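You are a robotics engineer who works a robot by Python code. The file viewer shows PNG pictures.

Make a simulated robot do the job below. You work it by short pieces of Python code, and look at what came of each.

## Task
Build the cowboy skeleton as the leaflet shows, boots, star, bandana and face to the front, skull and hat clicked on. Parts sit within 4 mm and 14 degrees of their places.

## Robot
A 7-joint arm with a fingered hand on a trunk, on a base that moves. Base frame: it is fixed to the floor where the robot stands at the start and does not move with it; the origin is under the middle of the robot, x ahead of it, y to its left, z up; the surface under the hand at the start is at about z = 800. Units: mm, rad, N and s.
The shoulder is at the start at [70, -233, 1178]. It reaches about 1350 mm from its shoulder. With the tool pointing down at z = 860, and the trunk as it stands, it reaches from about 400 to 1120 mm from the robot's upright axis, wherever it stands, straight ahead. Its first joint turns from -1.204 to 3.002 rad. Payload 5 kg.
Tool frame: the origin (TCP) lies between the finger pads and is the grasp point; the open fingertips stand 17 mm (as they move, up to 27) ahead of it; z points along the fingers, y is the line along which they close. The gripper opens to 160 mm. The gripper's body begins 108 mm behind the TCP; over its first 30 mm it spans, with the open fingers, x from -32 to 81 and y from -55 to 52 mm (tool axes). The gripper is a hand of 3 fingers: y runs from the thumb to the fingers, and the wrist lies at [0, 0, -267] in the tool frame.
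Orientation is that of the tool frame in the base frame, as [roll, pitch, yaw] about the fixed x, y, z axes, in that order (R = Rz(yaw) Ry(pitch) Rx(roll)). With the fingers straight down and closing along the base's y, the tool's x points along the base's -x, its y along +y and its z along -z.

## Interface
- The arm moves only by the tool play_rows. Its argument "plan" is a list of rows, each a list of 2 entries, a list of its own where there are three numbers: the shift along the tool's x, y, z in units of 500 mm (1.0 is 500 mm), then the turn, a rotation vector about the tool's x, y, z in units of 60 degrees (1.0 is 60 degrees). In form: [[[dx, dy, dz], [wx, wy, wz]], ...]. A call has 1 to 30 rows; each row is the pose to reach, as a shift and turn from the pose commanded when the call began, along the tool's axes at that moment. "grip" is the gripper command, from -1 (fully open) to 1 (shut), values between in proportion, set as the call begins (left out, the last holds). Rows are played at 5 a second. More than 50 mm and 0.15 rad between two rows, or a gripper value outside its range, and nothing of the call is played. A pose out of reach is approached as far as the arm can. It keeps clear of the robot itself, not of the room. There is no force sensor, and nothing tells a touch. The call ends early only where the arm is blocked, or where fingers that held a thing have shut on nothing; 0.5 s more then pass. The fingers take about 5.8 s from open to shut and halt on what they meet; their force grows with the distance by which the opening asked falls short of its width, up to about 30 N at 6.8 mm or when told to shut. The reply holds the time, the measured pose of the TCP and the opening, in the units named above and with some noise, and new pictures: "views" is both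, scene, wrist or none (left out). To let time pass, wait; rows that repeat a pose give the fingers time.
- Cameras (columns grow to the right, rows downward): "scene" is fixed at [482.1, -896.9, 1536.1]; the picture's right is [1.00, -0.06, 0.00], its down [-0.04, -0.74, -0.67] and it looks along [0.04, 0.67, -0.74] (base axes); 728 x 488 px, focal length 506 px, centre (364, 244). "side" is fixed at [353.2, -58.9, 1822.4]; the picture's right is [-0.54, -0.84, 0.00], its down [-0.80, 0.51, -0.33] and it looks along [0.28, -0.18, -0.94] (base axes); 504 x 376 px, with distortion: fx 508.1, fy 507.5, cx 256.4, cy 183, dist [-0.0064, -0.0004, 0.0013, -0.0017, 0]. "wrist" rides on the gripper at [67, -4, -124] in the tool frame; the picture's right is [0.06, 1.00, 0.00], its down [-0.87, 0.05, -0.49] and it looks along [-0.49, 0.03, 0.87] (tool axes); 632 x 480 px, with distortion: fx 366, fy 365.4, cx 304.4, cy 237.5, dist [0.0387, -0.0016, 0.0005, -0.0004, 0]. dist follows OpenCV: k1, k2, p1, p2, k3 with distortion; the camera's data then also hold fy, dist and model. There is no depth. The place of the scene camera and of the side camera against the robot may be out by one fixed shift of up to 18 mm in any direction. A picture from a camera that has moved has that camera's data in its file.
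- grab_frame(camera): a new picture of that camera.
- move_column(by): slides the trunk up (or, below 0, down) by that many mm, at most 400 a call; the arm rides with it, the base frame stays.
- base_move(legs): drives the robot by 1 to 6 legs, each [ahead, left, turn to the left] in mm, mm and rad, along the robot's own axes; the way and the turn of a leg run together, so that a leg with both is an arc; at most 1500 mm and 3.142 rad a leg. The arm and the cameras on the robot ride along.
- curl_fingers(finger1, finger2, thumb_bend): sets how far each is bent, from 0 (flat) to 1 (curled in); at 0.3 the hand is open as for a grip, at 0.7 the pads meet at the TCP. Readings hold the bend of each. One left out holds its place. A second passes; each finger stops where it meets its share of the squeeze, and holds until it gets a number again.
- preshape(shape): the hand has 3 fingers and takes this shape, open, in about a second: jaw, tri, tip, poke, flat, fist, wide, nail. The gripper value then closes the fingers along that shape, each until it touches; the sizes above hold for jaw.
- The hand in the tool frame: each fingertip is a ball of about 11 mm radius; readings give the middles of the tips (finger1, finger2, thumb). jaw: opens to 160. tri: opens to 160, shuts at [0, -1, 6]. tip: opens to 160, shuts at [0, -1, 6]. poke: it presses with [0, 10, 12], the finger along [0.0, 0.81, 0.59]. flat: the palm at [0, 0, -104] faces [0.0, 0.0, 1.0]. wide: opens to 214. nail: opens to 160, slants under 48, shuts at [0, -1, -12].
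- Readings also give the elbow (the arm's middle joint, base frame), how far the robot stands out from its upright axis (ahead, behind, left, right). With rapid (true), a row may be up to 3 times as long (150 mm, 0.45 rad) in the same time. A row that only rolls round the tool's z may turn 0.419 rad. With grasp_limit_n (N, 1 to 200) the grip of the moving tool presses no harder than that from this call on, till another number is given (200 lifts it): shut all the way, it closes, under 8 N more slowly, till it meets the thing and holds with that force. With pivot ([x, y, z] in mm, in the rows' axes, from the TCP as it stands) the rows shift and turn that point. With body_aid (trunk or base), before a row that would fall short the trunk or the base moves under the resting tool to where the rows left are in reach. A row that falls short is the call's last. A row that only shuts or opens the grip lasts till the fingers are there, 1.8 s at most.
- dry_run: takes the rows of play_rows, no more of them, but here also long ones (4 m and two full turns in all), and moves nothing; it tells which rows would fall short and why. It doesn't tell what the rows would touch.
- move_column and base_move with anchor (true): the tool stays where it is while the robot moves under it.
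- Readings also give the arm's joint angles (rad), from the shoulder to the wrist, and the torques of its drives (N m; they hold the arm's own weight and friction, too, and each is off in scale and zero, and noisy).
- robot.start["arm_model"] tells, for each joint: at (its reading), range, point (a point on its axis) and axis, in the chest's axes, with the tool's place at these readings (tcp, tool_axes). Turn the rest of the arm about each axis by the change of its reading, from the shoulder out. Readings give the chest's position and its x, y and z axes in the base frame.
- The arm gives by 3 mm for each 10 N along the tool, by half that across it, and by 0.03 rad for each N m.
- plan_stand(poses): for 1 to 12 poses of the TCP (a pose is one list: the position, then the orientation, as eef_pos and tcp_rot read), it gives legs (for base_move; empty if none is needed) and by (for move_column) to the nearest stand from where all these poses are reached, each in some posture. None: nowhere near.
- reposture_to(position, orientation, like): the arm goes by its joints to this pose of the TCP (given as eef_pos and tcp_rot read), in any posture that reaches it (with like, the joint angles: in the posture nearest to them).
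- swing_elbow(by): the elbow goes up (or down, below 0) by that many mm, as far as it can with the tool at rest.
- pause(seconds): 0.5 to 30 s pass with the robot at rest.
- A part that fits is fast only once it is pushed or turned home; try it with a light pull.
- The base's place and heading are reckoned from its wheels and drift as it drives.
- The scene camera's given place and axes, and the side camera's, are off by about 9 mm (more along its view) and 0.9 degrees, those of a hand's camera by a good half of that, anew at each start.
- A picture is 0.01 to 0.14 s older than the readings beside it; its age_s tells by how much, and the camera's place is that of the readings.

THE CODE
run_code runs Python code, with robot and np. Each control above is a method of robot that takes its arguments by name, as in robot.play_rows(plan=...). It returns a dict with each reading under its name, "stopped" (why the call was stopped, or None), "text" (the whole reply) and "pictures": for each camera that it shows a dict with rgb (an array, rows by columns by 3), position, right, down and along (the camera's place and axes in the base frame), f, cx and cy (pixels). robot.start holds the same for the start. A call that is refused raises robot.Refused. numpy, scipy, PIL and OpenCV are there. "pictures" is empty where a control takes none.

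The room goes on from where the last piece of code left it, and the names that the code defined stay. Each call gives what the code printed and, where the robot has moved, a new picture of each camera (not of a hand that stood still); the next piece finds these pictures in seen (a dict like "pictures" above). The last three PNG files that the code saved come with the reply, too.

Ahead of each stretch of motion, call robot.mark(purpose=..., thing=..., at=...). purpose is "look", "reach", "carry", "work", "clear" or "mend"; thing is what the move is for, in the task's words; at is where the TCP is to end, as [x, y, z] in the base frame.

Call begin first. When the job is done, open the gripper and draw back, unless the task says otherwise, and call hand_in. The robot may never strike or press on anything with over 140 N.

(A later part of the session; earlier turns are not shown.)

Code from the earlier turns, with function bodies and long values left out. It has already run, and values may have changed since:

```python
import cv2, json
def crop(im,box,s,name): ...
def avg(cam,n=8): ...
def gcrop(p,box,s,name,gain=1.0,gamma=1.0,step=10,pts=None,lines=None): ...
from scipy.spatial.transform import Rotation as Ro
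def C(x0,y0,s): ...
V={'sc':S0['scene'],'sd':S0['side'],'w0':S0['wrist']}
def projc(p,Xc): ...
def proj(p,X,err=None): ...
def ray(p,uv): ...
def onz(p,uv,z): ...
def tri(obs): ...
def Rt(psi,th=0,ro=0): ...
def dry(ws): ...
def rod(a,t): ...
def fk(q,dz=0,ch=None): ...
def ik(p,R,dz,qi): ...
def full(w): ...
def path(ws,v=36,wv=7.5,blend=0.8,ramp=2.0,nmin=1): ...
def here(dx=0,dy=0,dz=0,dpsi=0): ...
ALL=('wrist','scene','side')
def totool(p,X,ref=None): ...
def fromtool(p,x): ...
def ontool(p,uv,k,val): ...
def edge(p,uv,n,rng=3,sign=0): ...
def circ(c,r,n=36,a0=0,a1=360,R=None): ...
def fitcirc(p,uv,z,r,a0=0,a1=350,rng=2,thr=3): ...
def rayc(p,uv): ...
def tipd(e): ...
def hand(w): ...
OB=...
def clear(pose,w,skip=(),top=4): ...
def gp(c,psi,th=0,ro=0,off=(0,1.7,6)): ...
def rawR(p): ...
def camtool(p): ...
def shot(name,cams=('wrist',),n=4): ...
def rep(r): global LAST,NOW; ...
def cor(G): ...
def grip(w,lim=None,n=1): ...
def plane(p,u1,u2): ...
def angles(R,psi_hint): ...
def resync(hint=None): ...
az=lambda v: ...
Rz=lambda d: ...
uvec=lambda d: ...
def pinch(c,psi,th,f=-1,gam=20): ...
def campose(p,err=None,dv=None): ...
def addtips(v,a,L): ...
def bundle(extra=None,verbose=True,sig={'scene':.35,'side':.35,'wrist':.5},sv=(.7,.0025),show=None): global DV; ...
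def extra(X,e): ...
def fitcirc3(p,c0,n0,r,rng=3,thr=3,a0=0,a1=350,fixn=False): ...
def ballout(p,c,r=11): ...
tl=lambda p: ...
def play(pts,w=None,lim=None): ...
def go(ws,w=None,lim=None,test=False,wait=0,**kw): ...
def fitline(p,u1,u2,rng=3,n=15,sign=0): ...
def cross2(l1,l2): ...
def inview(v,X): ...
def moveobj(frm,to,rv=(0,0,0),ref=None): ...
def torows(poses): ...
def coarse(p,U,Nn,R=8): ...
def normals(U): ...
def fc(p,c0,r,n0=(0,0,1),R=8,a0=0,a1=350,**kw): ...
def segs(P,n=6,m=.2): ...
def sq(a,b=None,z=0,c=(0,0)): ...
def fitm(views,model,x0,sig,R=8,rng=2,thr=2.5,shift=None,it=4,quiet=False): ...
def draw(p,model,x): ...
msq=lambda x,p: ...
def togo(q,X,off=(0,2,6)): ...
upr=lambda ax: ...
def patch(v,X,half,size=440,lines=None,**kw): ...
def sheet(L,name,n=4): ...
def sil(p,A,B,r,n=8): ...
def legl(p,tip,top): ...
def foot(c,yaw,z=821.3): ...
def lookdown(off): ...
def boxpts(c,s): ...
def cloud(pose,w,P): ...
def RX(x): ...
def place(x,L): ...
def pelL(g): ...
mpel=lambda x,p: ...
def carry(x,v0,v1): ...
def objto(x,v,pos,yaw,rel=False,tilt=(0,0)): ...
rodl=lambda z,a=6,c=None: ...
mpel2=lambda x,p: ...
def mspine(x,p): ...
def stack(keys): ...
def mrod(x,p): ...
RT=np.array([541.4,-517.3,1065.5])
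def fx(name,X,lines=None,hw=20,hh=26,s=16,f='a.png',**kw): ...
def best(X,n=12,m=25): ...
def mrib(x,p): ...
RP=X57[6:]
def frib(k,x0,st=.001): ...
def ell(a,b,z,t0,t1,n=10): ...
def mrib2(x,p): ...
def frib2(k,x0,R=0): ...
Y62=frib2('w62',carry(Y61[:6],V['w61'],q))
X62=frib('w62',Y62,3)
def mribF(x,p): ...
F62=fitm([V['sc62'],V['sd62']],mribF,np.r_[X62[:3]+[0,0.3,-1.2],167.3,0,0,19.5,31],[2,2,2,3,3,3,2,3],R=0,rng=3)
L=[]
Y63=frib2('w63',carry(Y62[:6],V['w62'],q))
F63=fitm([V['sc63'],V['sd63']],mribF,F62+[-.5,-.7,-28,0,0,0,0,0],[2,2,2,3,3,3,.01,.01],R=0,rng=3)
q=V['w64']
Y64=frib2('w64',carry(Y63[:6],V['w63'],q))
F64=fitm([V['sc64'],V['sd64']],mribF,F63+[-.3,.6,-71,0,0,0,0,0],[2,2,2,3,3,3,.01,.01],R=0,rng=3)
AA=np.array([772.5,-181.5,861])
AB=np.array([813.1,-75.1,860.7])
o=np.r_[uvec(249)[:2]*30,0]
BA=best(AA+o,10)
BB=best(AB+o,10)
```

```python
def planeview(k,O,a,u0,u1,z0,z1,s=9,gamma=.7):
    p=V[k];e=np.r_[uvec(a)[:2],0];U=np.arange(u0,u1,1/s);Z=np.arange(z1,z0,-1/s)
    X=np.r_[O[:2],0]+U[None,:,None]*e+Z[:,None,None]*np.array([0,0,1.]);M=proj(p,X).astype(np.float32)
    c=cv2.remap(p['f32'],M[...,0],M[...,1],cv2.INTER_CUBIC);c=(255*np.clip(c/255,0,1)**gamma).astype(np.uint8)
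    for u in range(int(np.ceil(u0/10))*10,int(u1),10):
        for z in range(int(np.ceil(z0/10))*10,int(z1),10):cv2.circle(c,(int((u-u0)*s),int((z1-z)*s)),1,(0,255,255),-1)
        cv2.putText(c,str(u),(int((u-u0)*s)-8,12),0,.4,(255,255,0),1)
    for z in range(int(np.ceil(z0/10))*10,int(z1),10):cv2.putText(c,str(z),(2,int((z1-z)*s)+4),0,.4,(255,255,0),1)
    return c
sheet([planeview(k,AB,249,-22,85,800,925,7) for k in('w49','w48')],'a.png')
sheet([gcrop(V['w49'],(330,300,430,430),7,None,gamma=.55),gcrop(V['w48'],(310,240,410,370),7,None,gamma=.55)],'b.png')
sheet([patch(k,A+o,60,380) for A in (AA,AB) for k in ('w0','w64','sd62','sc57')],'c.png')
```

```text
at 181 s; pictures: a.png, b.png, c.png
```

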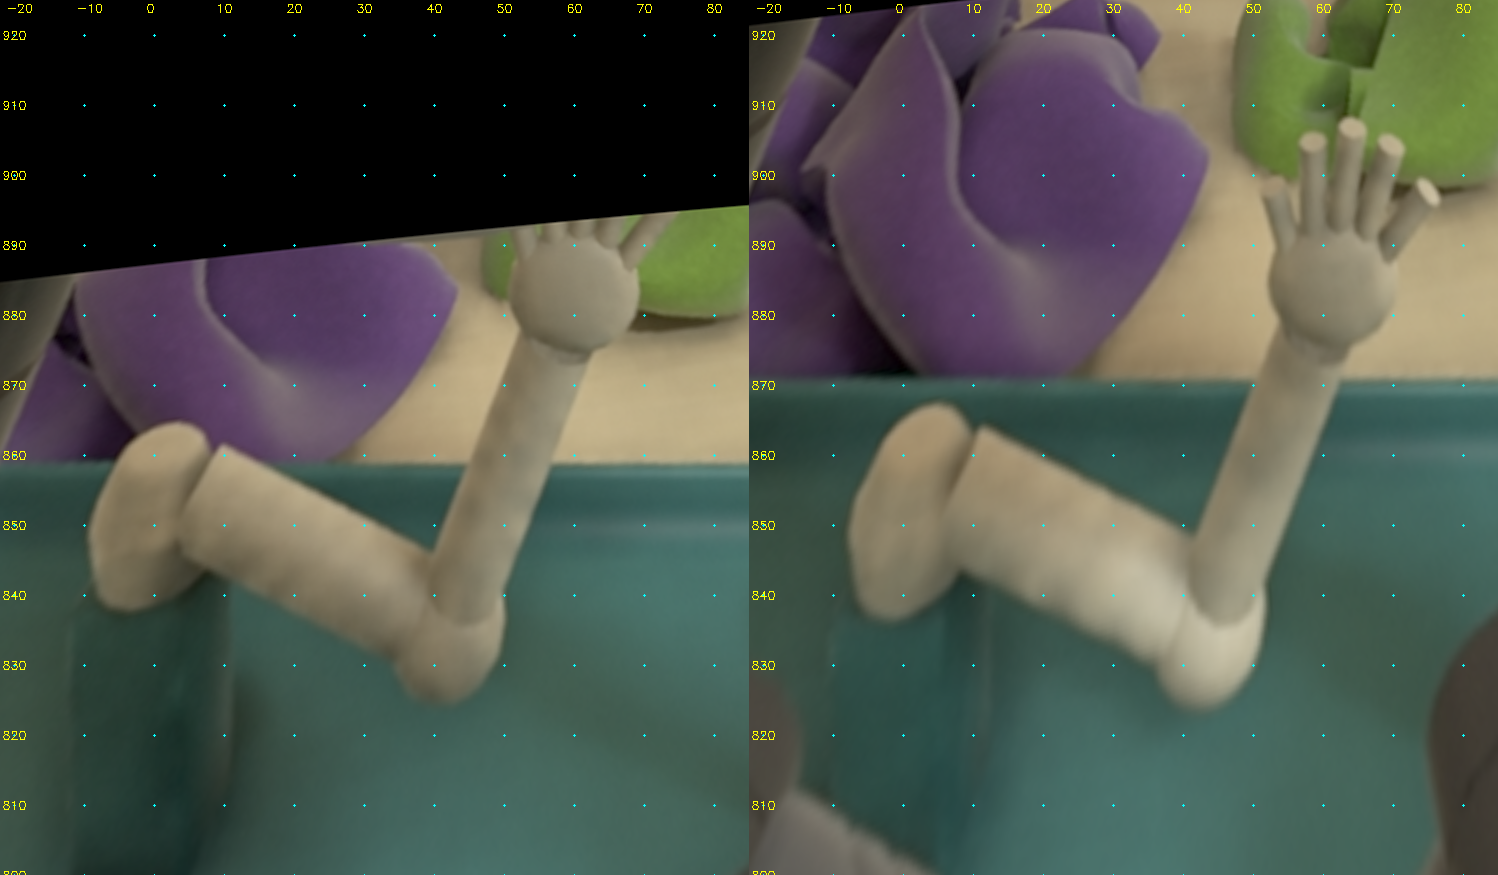

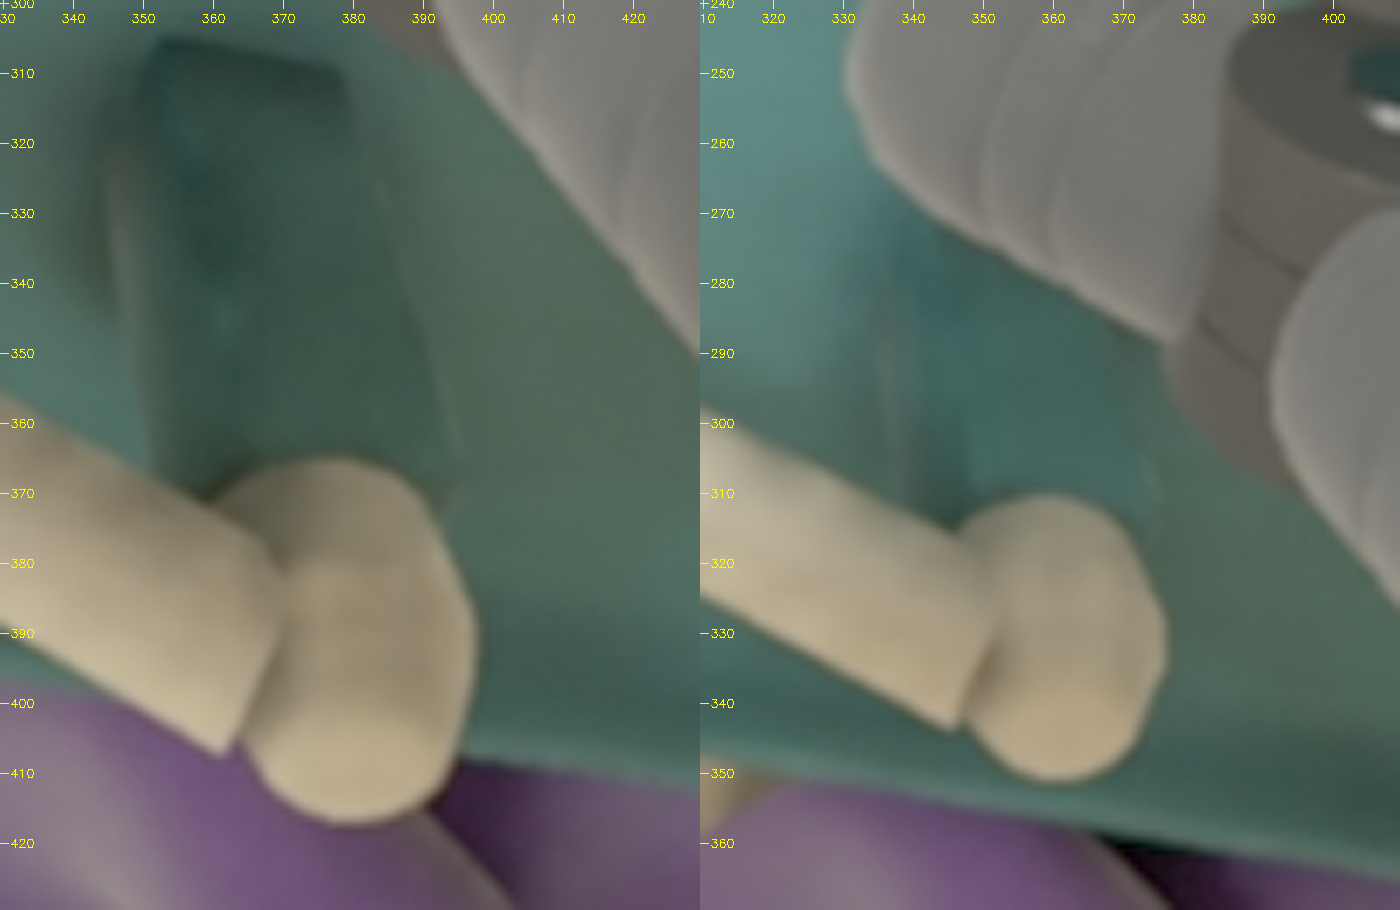

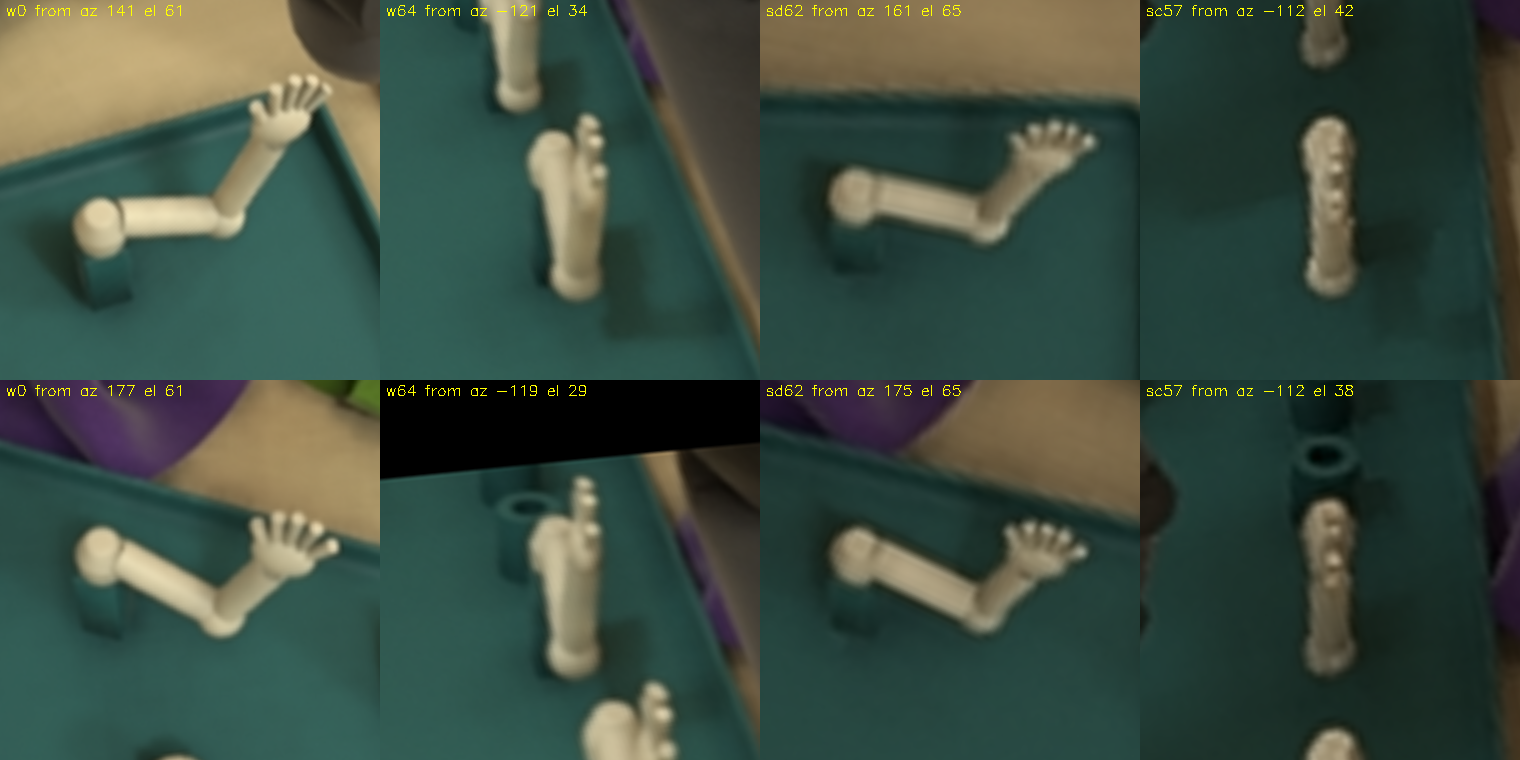

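```python
def sph(p,c,r,dirv,half=80,n=16):
    o,_=campose(p);v=o-c;D=np.linalg.norm(v);v/=D;a=dirv-v*(dirv@v);a/=np.linalg.norm(a);b=np.cross(v,a);t=np.radians(np.linspace(-half,half,n))[:,None]
    return c+v*r*r/D+r*np.sqrt(1-r*r/D/D)*(a*np.cos(t)+b*np.sin(t))
def knobsil(p,x,r0,r1,H,dirv,half=110,n=26):
    # outline of the barrel-shaped knob
    R=RX(x);P=np.vstack([circ((0,0,z),r,73) for z,r in((0,r0),(-H*.35,r1),(-H*.65,r1),(-H,r0))])@R.T+x[:3]
    c=x[:3]-R[:,2]*H/2;o,_=campose(p);v=o-c;D=np.linalg.norm(v);v/=D;a=dirv-v*(dirv@v);a/=np.linalg.norm(a);b=np.cross(v,a)
    Q=P-o;Q=Q/(-(Q@v))[:,None]*D;Q=np.c_[Q@a,Q@b]
    ph=np.radians(np.arange(0,360,2));N=np.c_[np.cos(ph),np.sin(ph)];h=(Q@N.T).max(0)
    t=np.radians(np.linspace(-half,half,n));T=np.c_[np.cos(t),np.sin(t)];cs=T@N.T;rr=np.where(cs>.2,h/np.maximum(cs,.2),1e3).min(1)
    return c+rr[:,None]*(T[:,:1]*a+T[:,1:]*b)
def marm(x,p,S=None,fore=True):
    S=x[6:] if S is None else S
    z0,ue,ze,ru,re,uw,rf,r0,r1,Hk=S;R=RX(x);W=lambda u,z:x[:3]+R@np.array([u,0,z])
    A=W(8,z0);E=W(ue,ze);Wr=W(uw,16)
    L=sil(p,A+(E-A)*.12,A+(E-A)*.62,ru,10)+[sph(p,E,re,R@[.3,0,-1],65),knobsil(p,x,r0,r1,Hk,-R[:,0])]
    if fore:L+=sil(p,E+(Wr-E)*.35,E+(Wr-E)*.88,rf,10)
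    return L
AS=np.array([-8,43,-26,6.3,7.3,58,4.7,5.8,8.3,18]);out=[]
for k in('w49','w48'):
    y=fitm([V[k]],marm,np.r_[AB,249,0,0,AS],[3,3,.01,.01,.01,.01,1,1,1,.5,.5,1,.5,1,1,1],rng=3);out.append(y)
sheet([patch(k,AB+o,45,600,lines=marm(y,V[k])) for k,y in zip(('w49','w48'),out)],'a.png')
AS=np.mean(out,0)[6:];print(AS)
ma=lambda x,p:marm(x,p,AS)
for A in(AA,AB):
    fitm([V['w0']],ma,np.r_[A,249,0,0],[3,3,.01,3,.01,.01]);fitm([V['sd62']],ma,np.r_[A,249,0,0],[3,3,.01,3,.01,.01],R=3)
print([j['range'] for j in robot.start['arm_model']['joints']] if 'joints' in robot.start['arm_model'] else robot.start['arm_model'])
```

```text
fit [812.97 -75.86 860.7  249.    -0.     0.    -7.83  41.29 -24.93   5.96   7.83  56.77   5.42   5.09   8.44  17.92] sd [0.23 0.1  0.01 0.01 0.01 0.01 0.2  0.16 0.26 0.04 0.12 0.2  0.04 0.15 0.12 0.36] n 82 / 82 res 0.11
fit [813.48 -77.17 860.7  249.    -0.     0.    -7.78  41.72 -24.52   6.03   7.89  57.02   5.53   5.24   8.52  18.64] sd [0.26 0.11 0.01 0.01 0.01 0.01 0.29 0.17 0.35 0.05 0.13 0.25 0.05 0.19 0.11 0.54] n 82 / 82 res 0.13
[ -7.81  41.5  -24.73   6.     7.86  56.9    5.47   5.16   8.48  18.28]
fit [ 772.93 -182.06  861.    249.83    0.     -0.  ] sd [0.13 0.09 0.01 0.22 0.01 0.01] n 82 / 82 res 0.17
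fit [ 773.24 -182.35  861.    250.24    0.     -0.  ] sd [0.23 0.18 0.01 0.45 0.01 0.01] n 82 / 82 res 0.1
fit [814.05 -75.02 860.7  249.37  -0.     0.  ] sd [0.14 0.09 0.01 0.29 0.01 0.01] n 82 / 82 res 0.13
fit [813.71 -74.61 860.7  250.65  -0.     0.  ] sd [0.23 0.17 0.01 0.49 0.01 0.01] n 82 / 82 res 0.1
{'at': [2.11831, 0.52412, -1.79839, 1.92615, -1.46136, 0.45588, 1.37288], 'range': [[-1.15192, 2.96706], [-0.40143, 2.56563], [-2.56563, 2.56563], [0.03491, 2.51327], [-1.46608, 1.46608], [-2.00713, 2.00713], [-3.00197, 3.00197]], 'point': [[64.8, -141.5, 1.3], [64.8, -229.4, 1.6], [189.0, -313.5, 78.3], [498.9, -477.9, 259.7], [635.3, -75.3, 233.5], [676.6, -84.0, 149.3], [677.1, -84.3, 94.3]], 'axis': [[0.0, -1.0, 0.0032], [0.5243, -0.0027, -0.8515], [0.7372, -0.499, 0.4555], [-0.4146, 0.1982, 0.8882], [0.8768, -0.1743, 0.4482], [0.1969, 0.9804, -0.0039], [0.0079, -0.0056, -1.0]], 'slides': [False, False, False, False, False, False, False], 'tcp': [678.8, -85.4, -117.4], 'tool_axes': [[-1.0, 0.0003, -0.0079], [0.0003, 1.0, -0.0056], [0.0079, -0.0056, -1.0]]}
at 181 s; pictures: a.png
```

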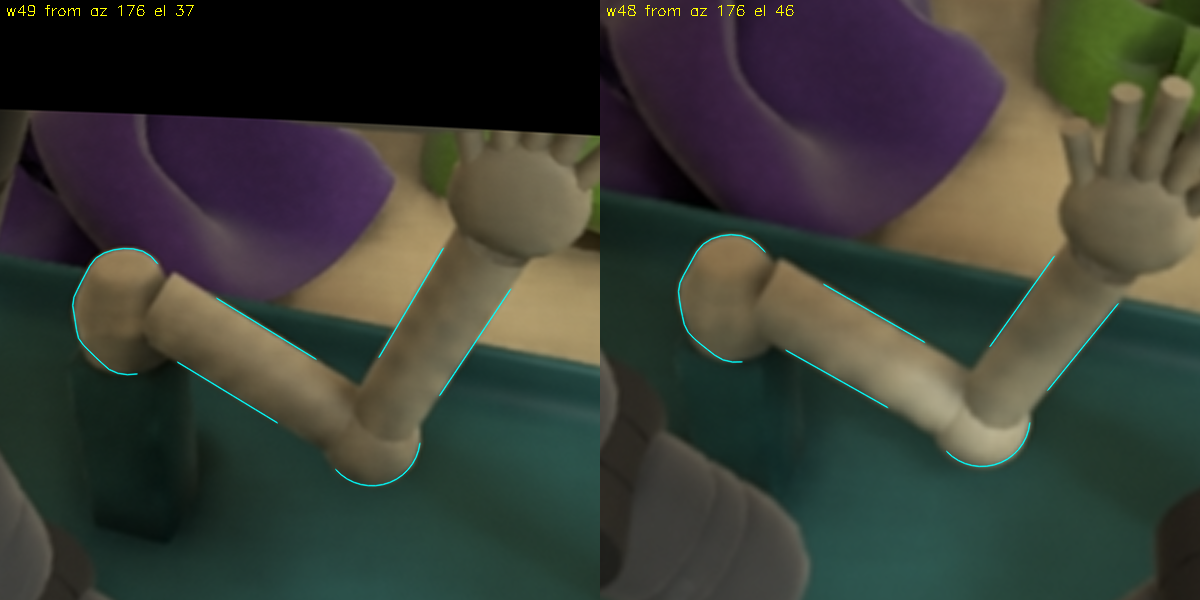

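```python
AA=np.array([773,-182.1,861]);AB=np.array([813.6,-75.0,860.7])
RCn=np.array([541.0,-517.4,1036.0]);eL=np.r_[uvec(77.3)[:2],0];SM=RCn-46*eL;SPp=RCn+46*eL
def armgrip(top,a,flip=False):
    c=top+Rz(a)@[21.8,0,-14.8]
    return gp(c,(a-180 if a-180>40 else a+180),-26.8,-2,(-0.2,-0.8,5))
GA=armgrip(AA,250);GB=armgrip(AB,250);PM=armgrip(SM+[0,0,18],257.3);PP=armgrip(SPp+[0,0,18],77.3)
qi=np.array(LAST['arm_joints'] if 'arm_joints' in LAST else [1.869,1.319,-2.21,2.077,-1.241,-0.063,-0.611])
for nm,P in(('GA',GA),('GB',GB),('PM',PM),('PM+',PM+[0,0,35,0,0,0]),('PP',PP),('PP+',PP+[0,0,35,0,0,0])):
    print(nm,P.round(1))
    for q7 in(2.5,-0.5,-2.8):
        qq,e=ik(P[:3],Rt(*P[3:]),330,np.r_[1.5,.9,-2,1.9,-1.1,0,q7]);print('   ',qq.round(2),round(e,1))
```

```text
GA [ 765.4 -204.8  850.8   70.   -26.8   -2. ]
Traceback (most recent call last):
  File "code95", line 11, in <module>
    qq,e=ik(P[:3],Rt(*P[3:]),330,np.r_[1.5,.9,-2,1.9,-1.1,0,q7]);print('   ',qq.round(2),round(e,1))
         ~~^^^^^^^^^^^^^^^^^^^^^^^^^^^^^^^^^^^^^^^^^^^^^^^^^^^^^
  File "code7", line 20, in ik
    s=least_squares(f,np.clip(qi,QR[:,0]+1e-3,QR[:,1]-1e-3),bounds=(QR[:,0],QR[:,1]),max_nfev=150)
  File "code7", line 18, in f
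    P_,R_,_,_=fk(q,dz)
              ~~^^^^^^
  File "code7", line 11, in fk
    pts.append(R@AP[i]+t);ax.append(R@AA[i])
                                    ~^~~~~~
ValueError: matmul: Input operand 1 does not have enough dimensions (has 0, gufunc core with signature (n?,k),(k,m?)->(n?,m?) requires 1)
at 181 s; pictures: none, as the robot has not moved
```

```python
KA=AA.copy();KB=AB.copy();AA=np.array(robot.start['arm_model']['axis'],float);AA/=np.linalg.norm(AA,axis=1)[:,None]
for nm,P in(('GA',GA),('GB',GB),('PM',PM),('PM+',PM+[0,0,35,0,0,0]),('PP',PP),('PP+',PP+[0,0,35,0,0,0])):
    print(nm,P.round(1))
    for q7 in(2.5,-0.5,-2.8):
        qq,e=ik(P[:3],Rt(*P[3:]),330,np.r_[1.5,.9,-2,1.9,-1.1,0,q7]);print('   ',qq.round(2),round(e,1))
```

```text
GA [ 765.4 -204.8  850.8   70.   -26.8   -2. ]
    [ 0.84  0.83 -1.19  1.63 -0.97 -0.22  2.44] 0.0
    [ 1.7   0.52 -2.57  1.71 -0.29 -0.04 -3.  ] 82.2
    [ 1.7   0.52 -2.57  1.71 -0.29 -0.04 -3.  ] 82.2
GB [806.  -97.7 850.5  70.  -26.8  -2. ]
    [ 0.88  0.65 -1.19  1.53 -1.01 -0.3   2.49] 0.0
    [ 1.67  0.37 -2.57  1.61 -0.2   0.01 -3.  ] 42.1
    [ 1.67  0.37 -2.57  1.61 -0.2   0.01 -3.  ] 42.1
PM [ 526.2 -585.7 1043.8   77.3  -26.8   -2. ]
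    [ 0.1   1.7  -0.56  1.92 -0.83  0.36  2.15] 0.0
    [ 2.19  1.23 -2.57  2.35 -1.15 -0.34 -3.  ] 246.8
    [ 2.19  1.23 -2.57  2.35 -1.15 -0.34 -3.  ] 246.8
PM+ [ 526.2 -585.7 1078.8   77.3  -26.8   -2. ]
    [ 0.13  1.75 -0.55  1.95 -0.82  0.39  2.18] 0.0
    [ 2.29  1.28 -2.57  2.38 -1.21 -0.28 -3.  ] 243.3
    [ 2.29  1.28 -2.57  2.38 -1.21 -0.28 -3.  ] 243.3
PP [ 555.8 -449.1 1043.8  257.3  -26.8   -2. ]
    [ 1.96  0.73 -2.51  2.11 -1.32 -0.08 -0.08] 0.0
    [ 1.96  0.73 -2.51  2.11 -1.32 -0.08 -0.08] 0.0
    [ 1.96  0.73 -2.51  2.11 -1.32 -0.08 -0.08] 0.0
PP+ [ 555.8 -449.1 1078.8  257.3  -26.8   -2. ]
    [ 2.04  0.72 -2.53  2.15 -1.33 -0.03 -0.09] 0.0
    [ 2.04  0.72 -2.53  2.15 -1.33 -0.03 -0.09] 0.0
    [ 2.04  0.72 -2.53  2.15 -1.33 -0.03 -0.09] 0.0
at 181 s; pictures: none, as the robot has not moved
```

```python
print({k:LAST[k] for k in LAST if 'elbow' in k})
HA=GA.copy();HA[:3]-=32*Rt(*GA[3:])[:,2]
w1=here(0,6,38);w2=here(12,55,62,-8)
HA0=GA.copy();HA0[:3]+=[-6,-18,105];HA0[3]+=8
ws=[w1,w2,HA0,HA]
pts=go(ws,test=True,v=[16,28,36,25],wv=8.2)
_=go(ws+[GA+[0,0,60,0,0,0],PM+[60,120,90,0,0,0],PM+[0,0,35,0,0,0],PM],test=True)
def armpts(top,a,tilt=(0,0)):
    S=[]
    def seg(p,q,r):
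        for t in np.linspace(0,1,10):S.append(np.r_[p[0]+(q[0]-p[0])*t,0,p[1]+(q[1]-p[1])*t,r])
    seg((0,-8),(0,-10),8.5);seg((0,-18),(0,-32),4.8);seg((8,-8),(41.5,-24.7),6);seg((41.5,-24.7),(41.5,-24.7),8);seg((41.5,-24.7),(59,23),5.5)
    for t in((52,37),(57,44),(63,46),(69,43),(74,36)):seg((60,23),t,3)
    S=np.array(S);return top+S[:,:3]@Rz(a).T,S[:,3]
def cl2(pose,w,PR):
    X,r,nm=hand(w);X=pose[:3]+X@Rt(*pose[3:]).T;d=(np.linalg.norm(X[:,None]-PR[0][None],axis=2)-PR[1]).min(1)-r;return round(float(d.min()),1),nm[d.argmin()]
OB['rib']=(SM-[0,0,9],SPp-[0,0,9],11);OB['ribtop']=(RCn+Rz(167.3)@[11,0,-7],RCn+Rz(167.3)@[-11,0,-7],7)
for k in('handA','armA','armA2'):OB.pop(k,None)
for i,p in enumerate(pts):
    if i<8 or i>22:print(p.round(),clear(p,44,top=1),cl2(p,36,armpts(KA,250)))
print(cl2(GA,36,armpts(KA,250)),cl2(GA,36,armpts(KB,250)),clear(GA,36),clear(PM,30),clear(PM,12))
```

```text
{'elbow': [235.8, -771.3, 1545.0]}
31 rows: every row is in reach
47 rows: every row is in reach
[ 541. -518. 1040.  256.    1.   -3.] [(4.2, 'ribtop', 'td')] (339.8, 'td')
[ 541. -516. 1052.  256.    1.   -3.] [(8.4, 'ribtop', 'td')] (343.0, 'td')
[ 541. -513. 1067.  256.    1.   -3.] [(16.7, 'rod', 'td')] (347.0, 'td')
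[ 544. -499. 1081.  254.    1.   -3.] [(21.8, 'rod', 'f15d')] (342.5, 'td')
[ 550. -476. 1092.  250.    1.   -3.] [(37.6, 'rod', 'f15d')] (331.1, 'td')
[ 558. -458. 1094.  244.    0.   -3.] [(47.9, 'rib', 'td')] (319.3, 'td')
[ 567. -447. 1088.  236.   -1.   -3.] [(45.8, 'rib', 'f15d')] (302.9, 'f-15d')
[ 577. -435. 1082.  228.   -2.   -3.] [(47.9, 'rib', 'f15d')] (283.5, 'f-15d')
[ 732. -255.  975.  101.  -23.   -2.] [(100.5, 'handB', 'f15d')] (47.8, 'f-15d')
[ 741. -244.  968.   93.  -24.   -2.] [(88.8, 'handB', 'f15d')] (41.4, 'f-15d')
[ 751. -233.  962.   85.  -26.   -2.] [(78.4, 'handB', 'f15d')] (37.2, 'f-15d')
[ 758. -224.  950.   78.  -27.   -2.] [(69.0, 'handB', 'f15d')] (31.3, 'f-15d')
[ 759. -221.  928.   75.  -27.   -2.] [(61.7, 'handB', 'f15d')] (18.8, 'f-15d')
[ 759. -219.  904.   73.  -27.   -2.] [(60.7, 'handB', 'f15d')] (14.9, 'f-15d')
[ 759. -218.  885.   71.  -27.   -2.] [(64.1, 'handB', 'f15d')] (12.0, 'f-15d')
[ 759. -218.  879.   70.  -27.   -2.] [(65.4, 'handB', 'f15d')] (11.5, 'f-15d')
(10.5, 'f15d') (56.9, 'f15d') [(57.2, 'handB', 'f15d'), (68.4, 'armB2', 'f15d'), (106.2, 'armB', 'f15d'), (165.6, 'rib', 'wrist')] [(11.1, 'rib', 'f15d'), (40.7, 'ribtop', 'f15d'), (44.1, 'rod', 'f15d'), (99.9, 'legM', 'td')] [(4.4, 'rib', 'f15d'), (38.9, 'ribtop', 'f15d'), (40.7, 'rod', 'f15d'), (98.6, 'legM', 'td')]
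at 181 s; pictures: scene, wrist, side
```

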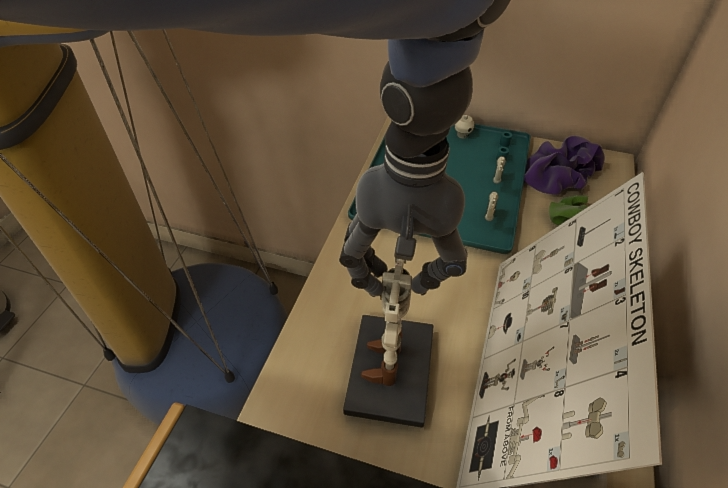

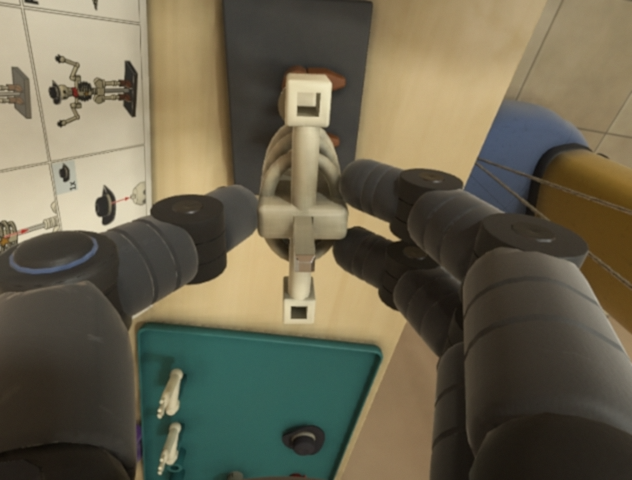

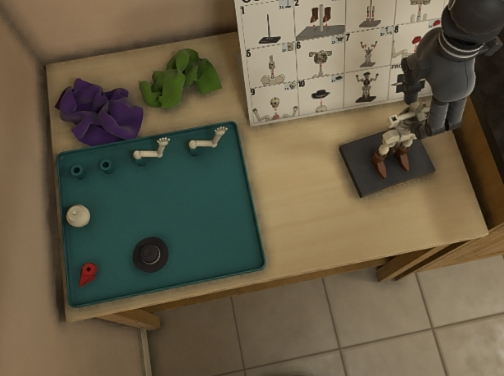

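```python
robot.mark(purpose='clear',thing='ribcage',at=[float(a) for a in w2[:3]])
go([w1,w2],w=44,wait=2,v=[16,28])
shot('65',ALL)
robot.mark(purpose='reach',thing='arm',at=[float(a) for a in GA[:3]])
HA=GA+[0,0,30,0,0,0]
go([HA0,HA],w=34,v=[36,25],wv=8.2)
shot('66',ALL);q=V['w66']
def mribS(x,p): return place(x,sq(7.5,c=(0,-46))+sq(7.5,c=(0,46)))
F66=fitm([V['sc66'],V['sd66']],mribS,np.r_[RCn,167.3,0,0],[2,2,2,3,1,.01],R=0)
A66=fitm([q],ma,np.r_[KA,250,0,0],[3,3,2,3,2,2])
gcrop(q,(180,120,440,420),4,'a.png',step=20,lines=draw(q,ma,A66))
fx('66',RT+[0,0,-70],mribS(F66,0),hw=45,hh=60,s=8,f='b.png')
```

```text
t 184.1 stop None tcp [ 553.3  -463.35 1099.09] d [0.77 0.38 0.73] drot [-0.05 -0.2   0.2 ] w 44.0 meas-cam [ 0.6  -1.45  0.41]
  tips [[15.6, 33.5, 7.2], [-14.3, 32.3, 6.3], [0.4, -34.2, 4.4]] q [1.946, 1.253, -2.161, 2.157, -1.314, 0.01, -0.328] tq [31.07, -13.04, 16.59, 1.19, -0.15, 0.03, -0.05] chest [4.9, -7.6, 1518.0]
t 189.8 stop None tcp [ 765.12 -204.88  881.46] d [-0.3  -0.12  0.68] drot [ 0.1   0.22 -0.05] w 35.3 meas-cam [-0.92 -0.02 -0.06]
  tips [[15.0, 27.2, 6.6], [-15.2, 28.4, 6.1], [-0.2, -28.9, 4.0]] q [1.236, 0.867, -1.766, 1.702, -0.705, -0.094, 2.642] tq [47.72, 9.68, 18.61, 6.46, 1.54, 0.32, -0.05] chest [6.4, -6.4, 1520.4]
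fit [ 541.79 -516.75 1035.88  167.34   -0.01    0.  ] sd [0.09 0.11 0.16 0.12 0.19 0.01] n 96 / 96 res 0.1
fit [ 770.79 -182.8   859.85  249.12   -2.49    0.42] sd [0.13 0.26 0.91 0.11 0.85 0.36] n 75 / 82 res 0.24
at 190 s; pictures: scene, wrist, side, a.png, b.png
```

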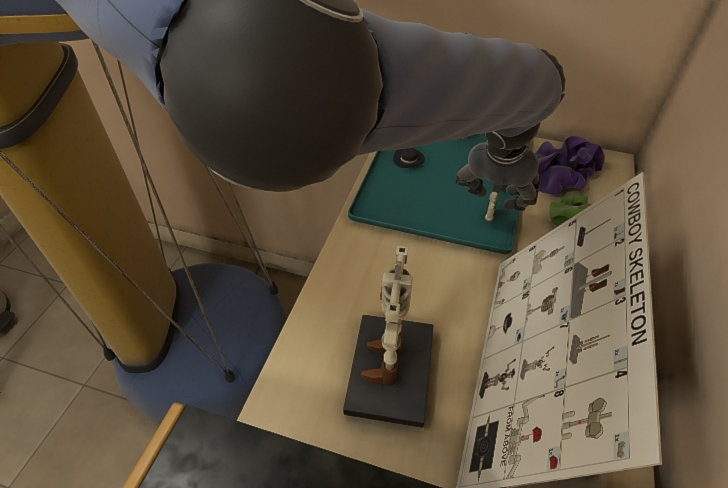

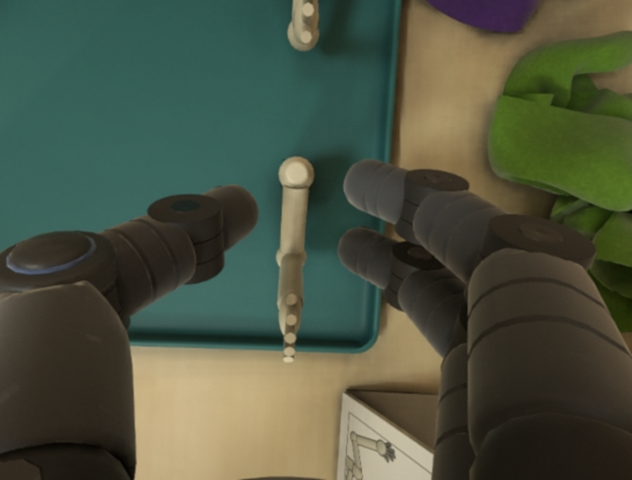

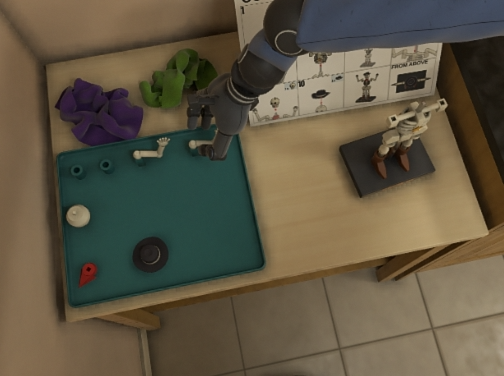

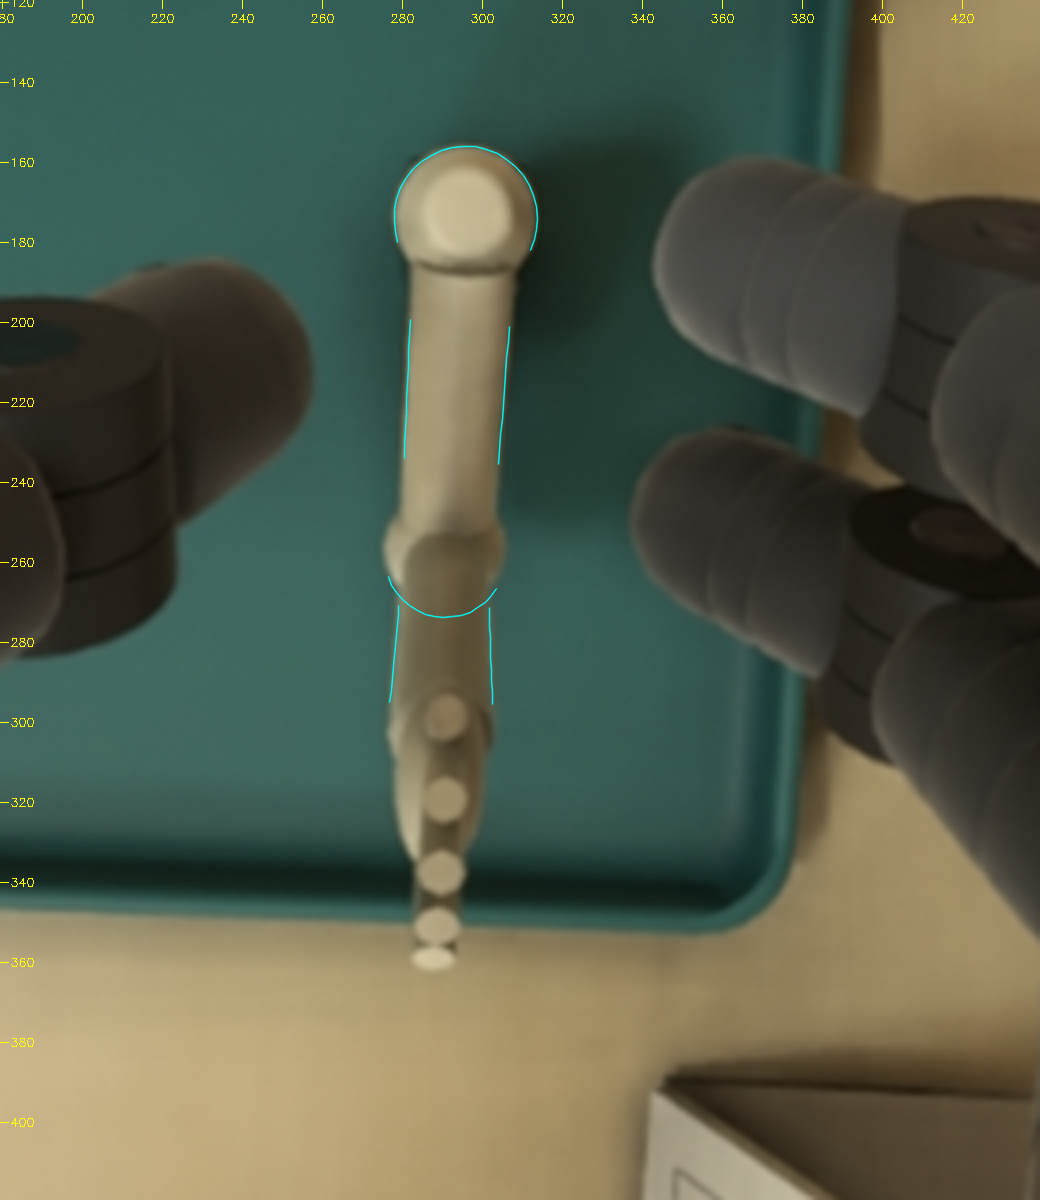

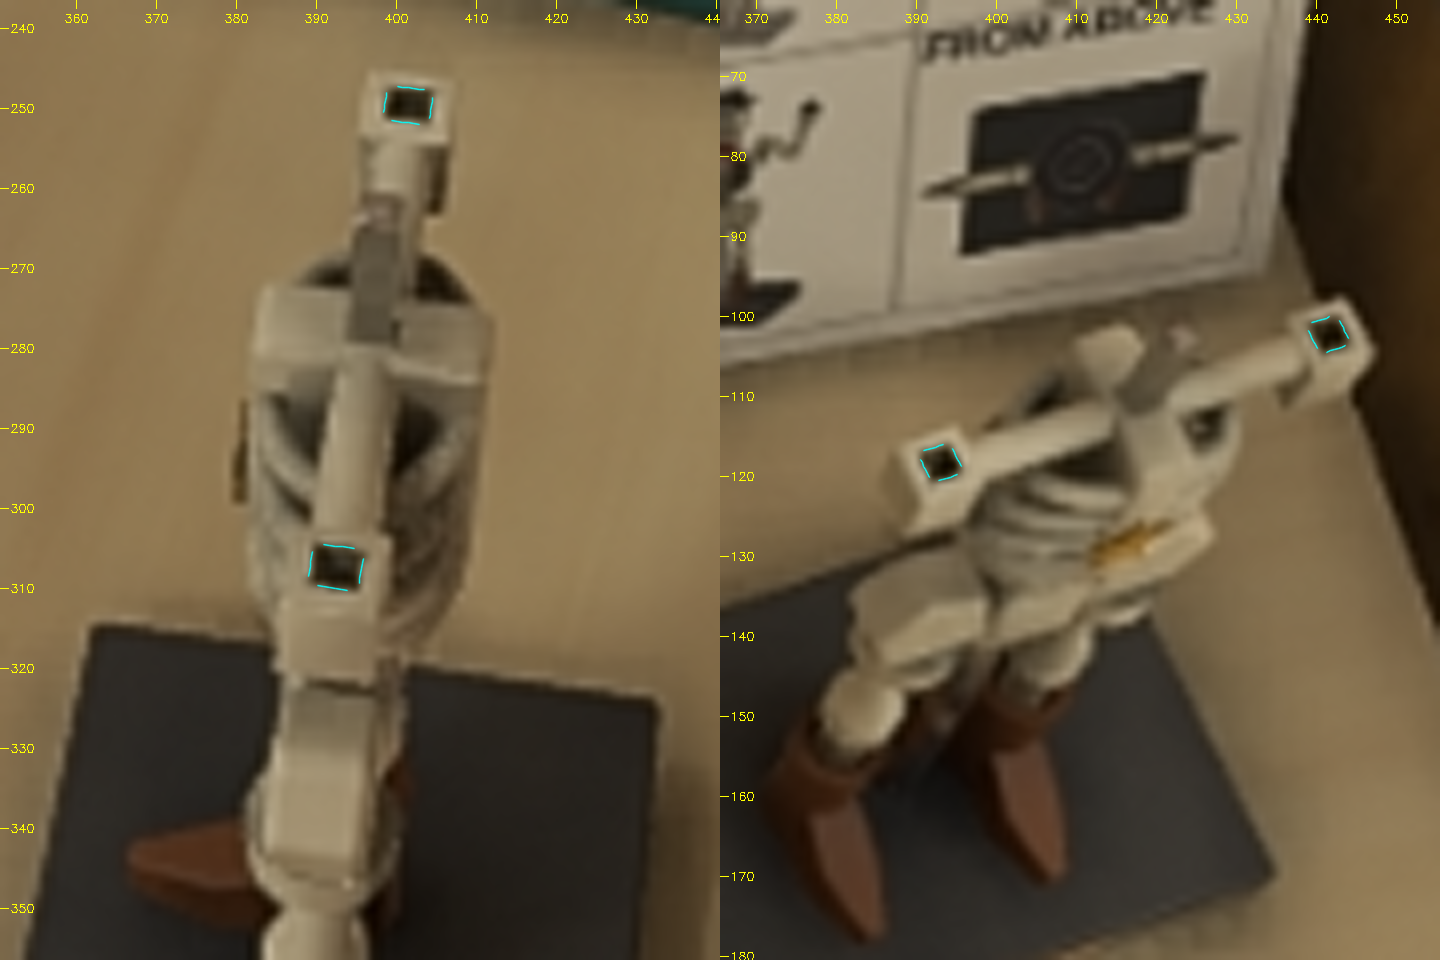

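```python
RCn=F66[:3].copy();eL=np.r_[uvec(77.35)[:2],0];SM=RCn-46*eL;SPp=RCn+46*eL
FT=np.array([(49.9,39.4),(55.2,45.7),(60.6,47.7),(66.1,45.6),(71.8,39.4)]);FD=[-22,-9,0,9,22]
AS2=np.array([-7.5,42.3,-23.3,6.0,7.9,55.6,5.47,5.3,8.5,18.0])
def tipsL(x,FT): return place(x,[circ((u,0,z),1.9,12,0,330,Ro.from_euler('y',d,degrees=True).as_matrix()) for (u,z),d in zip(FT,FD)])
def mside(x,p): return marm(x,p,x[6:16])+tipsL(x,np.c_[x[16]+np.array([-x[17],-x[18],0,x[18],x[17]]),[x[19],x[20],x[21],x[20],x[19]]])
def sag(a,s): return s*np.array([-np.sin(np.radians(a)),np.cos(np.radians(a))])
for k in('w48','w51'):
    y=fitm([V[k]],mside,np.r_[out[1][:3] if k=='w48' else KB,250,sag(250,2),AS2,60.6,11,5.5,39.4,45.7,47.7],[2,2,.01,.3,2,.5,1,1,1,.1,.1,1,.1,.1,.1,.1,1,1,1,1,1,1],R=4)
    print('sag',y[4:6]@sag(250,1))
    if k=='w48':y48=y
sheet([patch('w48',KB+o+[0,0,10],50,800,lines=mside(y48,V['w48']))],'a.png')
```

```text
fit [813.11 -77.44 860.7  249.89   2.46  -0.91  -7.28  42.34 -23.07   6.02   7.93  55.18   5.55   5.39   8.45  18.03  59.87  11.31   5.68  38.71  45.4   47.63] sd [0.12 0.09 0.01 0.26 0.29 0.37 0.21 0.15 0.34 0.05 0.08 0.2  0.04 0.07 0.07 0.1  0.23 0.08 0.06 0.31 0.31 0.32] n 142 / 142 res 0.18
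sag 2.626640232332347
fit [812.84 -75.41 860.7  249.87   2.33  -0.96  -7.2   42.28 -23.57   6.01   7.95  55.32   5.58   5.34   8.44  18.    60.09  11.31   5.68  38.62  45.36  47.61] sd [0.13 0.1  0.01 0.26 0.33 0.37 0.23 0.16 0.39 0.05 0.08 0.22 0.04 0.08 0.08 0.1  0.27 0.09 0.07 0.33 0.34 0.35] n 138 / 142 res 0.1
sag 2.5197446785640096
at 190 s; pictures: a.png
```

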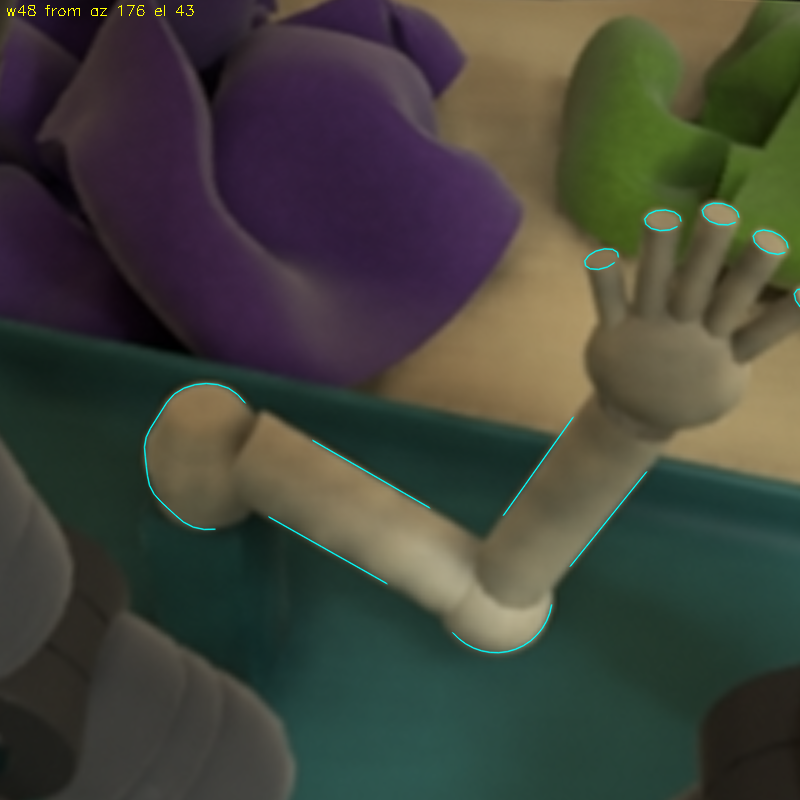

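```python
AS2=np.array([-7.25,42.3,-23.3,6.0,7.94,55.25,5.55,5.37,8.45,18.0])
FT=np.array([(48.7,38.7),(54.3,45.4),(60,47.6),(65.7,45.4),(71.3,38.7)])
def mtop(x,p):
    z0,ue,ze,ru,re,uw,rf,r0,r1,Hk=AS2;R=RX(x);W=lambda u,z:x[:3]+R@np.array([u,0,z]);A=W(8,z0);E=W(ue,ze)
    return sil(p,A+(E-A)*.12,A+(E-A)*.75,ru,10)+[sph(p,E,re,R[:,1],25,6),sph(p,E,re,-R[:,1],25,6),knobsil(p,x,r0,r1,Hk,-R[:,0])]+tipsL(x,FT)
A66=fitm([q],mtop,np.r_[770.8,-182.8,860.5,249.2,sag(250,2.5)],[3,3,2,3,2,2]);print('sag',A66[4:6]@sag(250,1),'roll',A66[4:6]@uvec(250)[:2])
gcrop(q,(230,140,370,380),4,'a.png',step=20,lines=draw(q,mtop,A66))
def gcen(x): return x[:3]+RX(x)@[22.2,0,-13.9]
print(gcen(A66),togo(q,gcen(A66),(-0.2,-0.8,5)), q['Rm'].T@RX(A66)@[34.3,0,-16.05]/37.9)
# where the fingertip balls lie in the picture
for k in('w66','w61','w52'):
    p=V[k]
    for t,dv in zip(p['tips'],([0.5,-1,0.3],[0.5,-1,.3],[.5,1,.3])):
        c=fitm([p],lambda x,p:[sph(p,x[:3],11,p['Rm']@dv,45,20)],fromtool(p,t),[2,2,2],R=0,rng=4,quiet=True)
        print(k,t,totool(p,c).round(1))
```

```text
fit [ 770.66 -183.25  858.87  249.22    2.2    -1.1 ] sd [0.05 0.04 0.22 0.09 0.17 0.1 ] n 118 / 118 res 0.19
sag 2.4467041261764515 roll 0.27927741454592275
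[ 763.06 -203.45  844.03] [ -2.17  -0.76 -32.85] [-1.   -0.01  0.01]
w66 [15.  27.2  6.6] [14.5 26.8  7. ]
w66 [-15.2  28.4   6.1] [-15.6  27.6   6.7]
w66 [ -0.2 -28.9   4. ] [  0.9 -28.9   3.3]
w61 [14.6 25.   6.2] [14.8 25.   6. ]
w61 [-15.2  25.5   6.1] [-15.1  26.8   5.2]
w61 [  0.1 -27.7   3.7] [  0.7 -27.3   3.2]
w52 [15.2 18.2  5.6] [15.1 17.6  5.5]
w52 [-15.2  13.8   5.9] [-15.3  13.9   5.9]
w52 [  0.3 -15.    3.7] [  0.8 -15.7   4.1]
at 190 s; pictures: a.png
```

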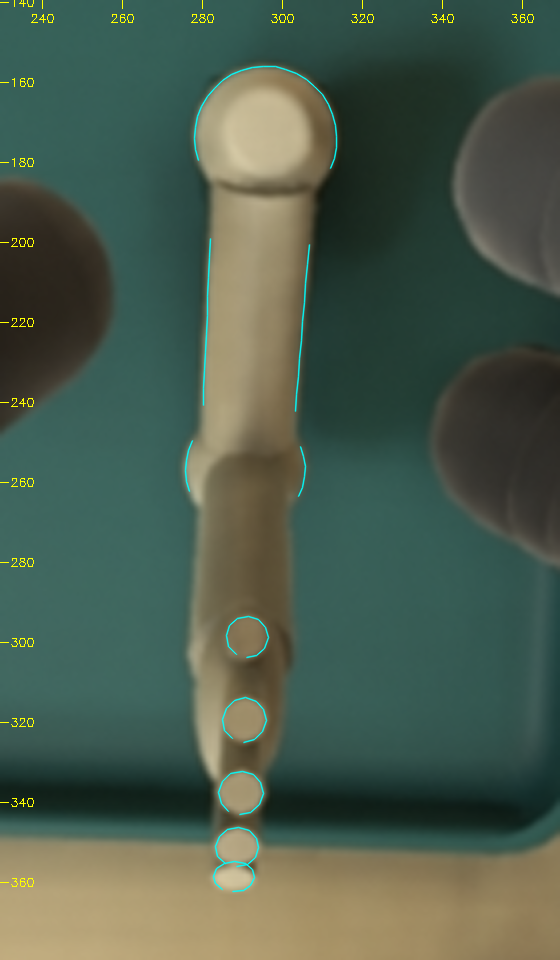

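```python
d=togo(q,gcen(A66)+[0,0,0.7],(-0.2,-0.3,4.8))
go([here(*d,-0.7)],v=14)
shot('67',ALL);q=V['w67']
def farm(k,x0,R=5):
    y=fitm([V[k]],mtop,x0,[3,3,2,3,3,3],R=R);print('  sag %.1f roll %.1f'%(y[4:6]@sag(y[3],1),y[4:6]@uvec(y[3])[:2]),'grip centre in tool',totool(V[k],gcen(y)));return y
A67=farm('w67',A66)
gcrop(q,(200,140,400,440),3,'a.png',step=20,lines=draw(q,mtop,A67))
```

```text
t 191.0 stop None tcp [ 760.71 -205.62  849.14] d [-2.11 -0.37  0.71] drot [0.18 0.29 0.17] w 35.3 meas-cam [ 1.39  1.52 -1.74]
  tips [[15.0, 27.2, 6.6], [-15.2, 28.4, 6.1], [-0.2, -28.9, 4.0]] q [1.189, 0.853, -1.765, 1.665, -0.668, -0.103, 2.615] tq [47.26, 10.85, 18.46, 6.47, 1.42, 0.18, -0.08] chest [6.2, -6.3, 1520.4]
fit [ 769.94 -182.99  859.63  249.24    2.39   -0.98] sd [0.04 0.03 0.11 0.07 0.12 0.07] n 117 / 118 res 0.24
  sag 2.6 roll 0.1 grip centre in tool [0.58 0.48 5.25]
at 191 s; pictures: scene, wrist, side, a.png
```

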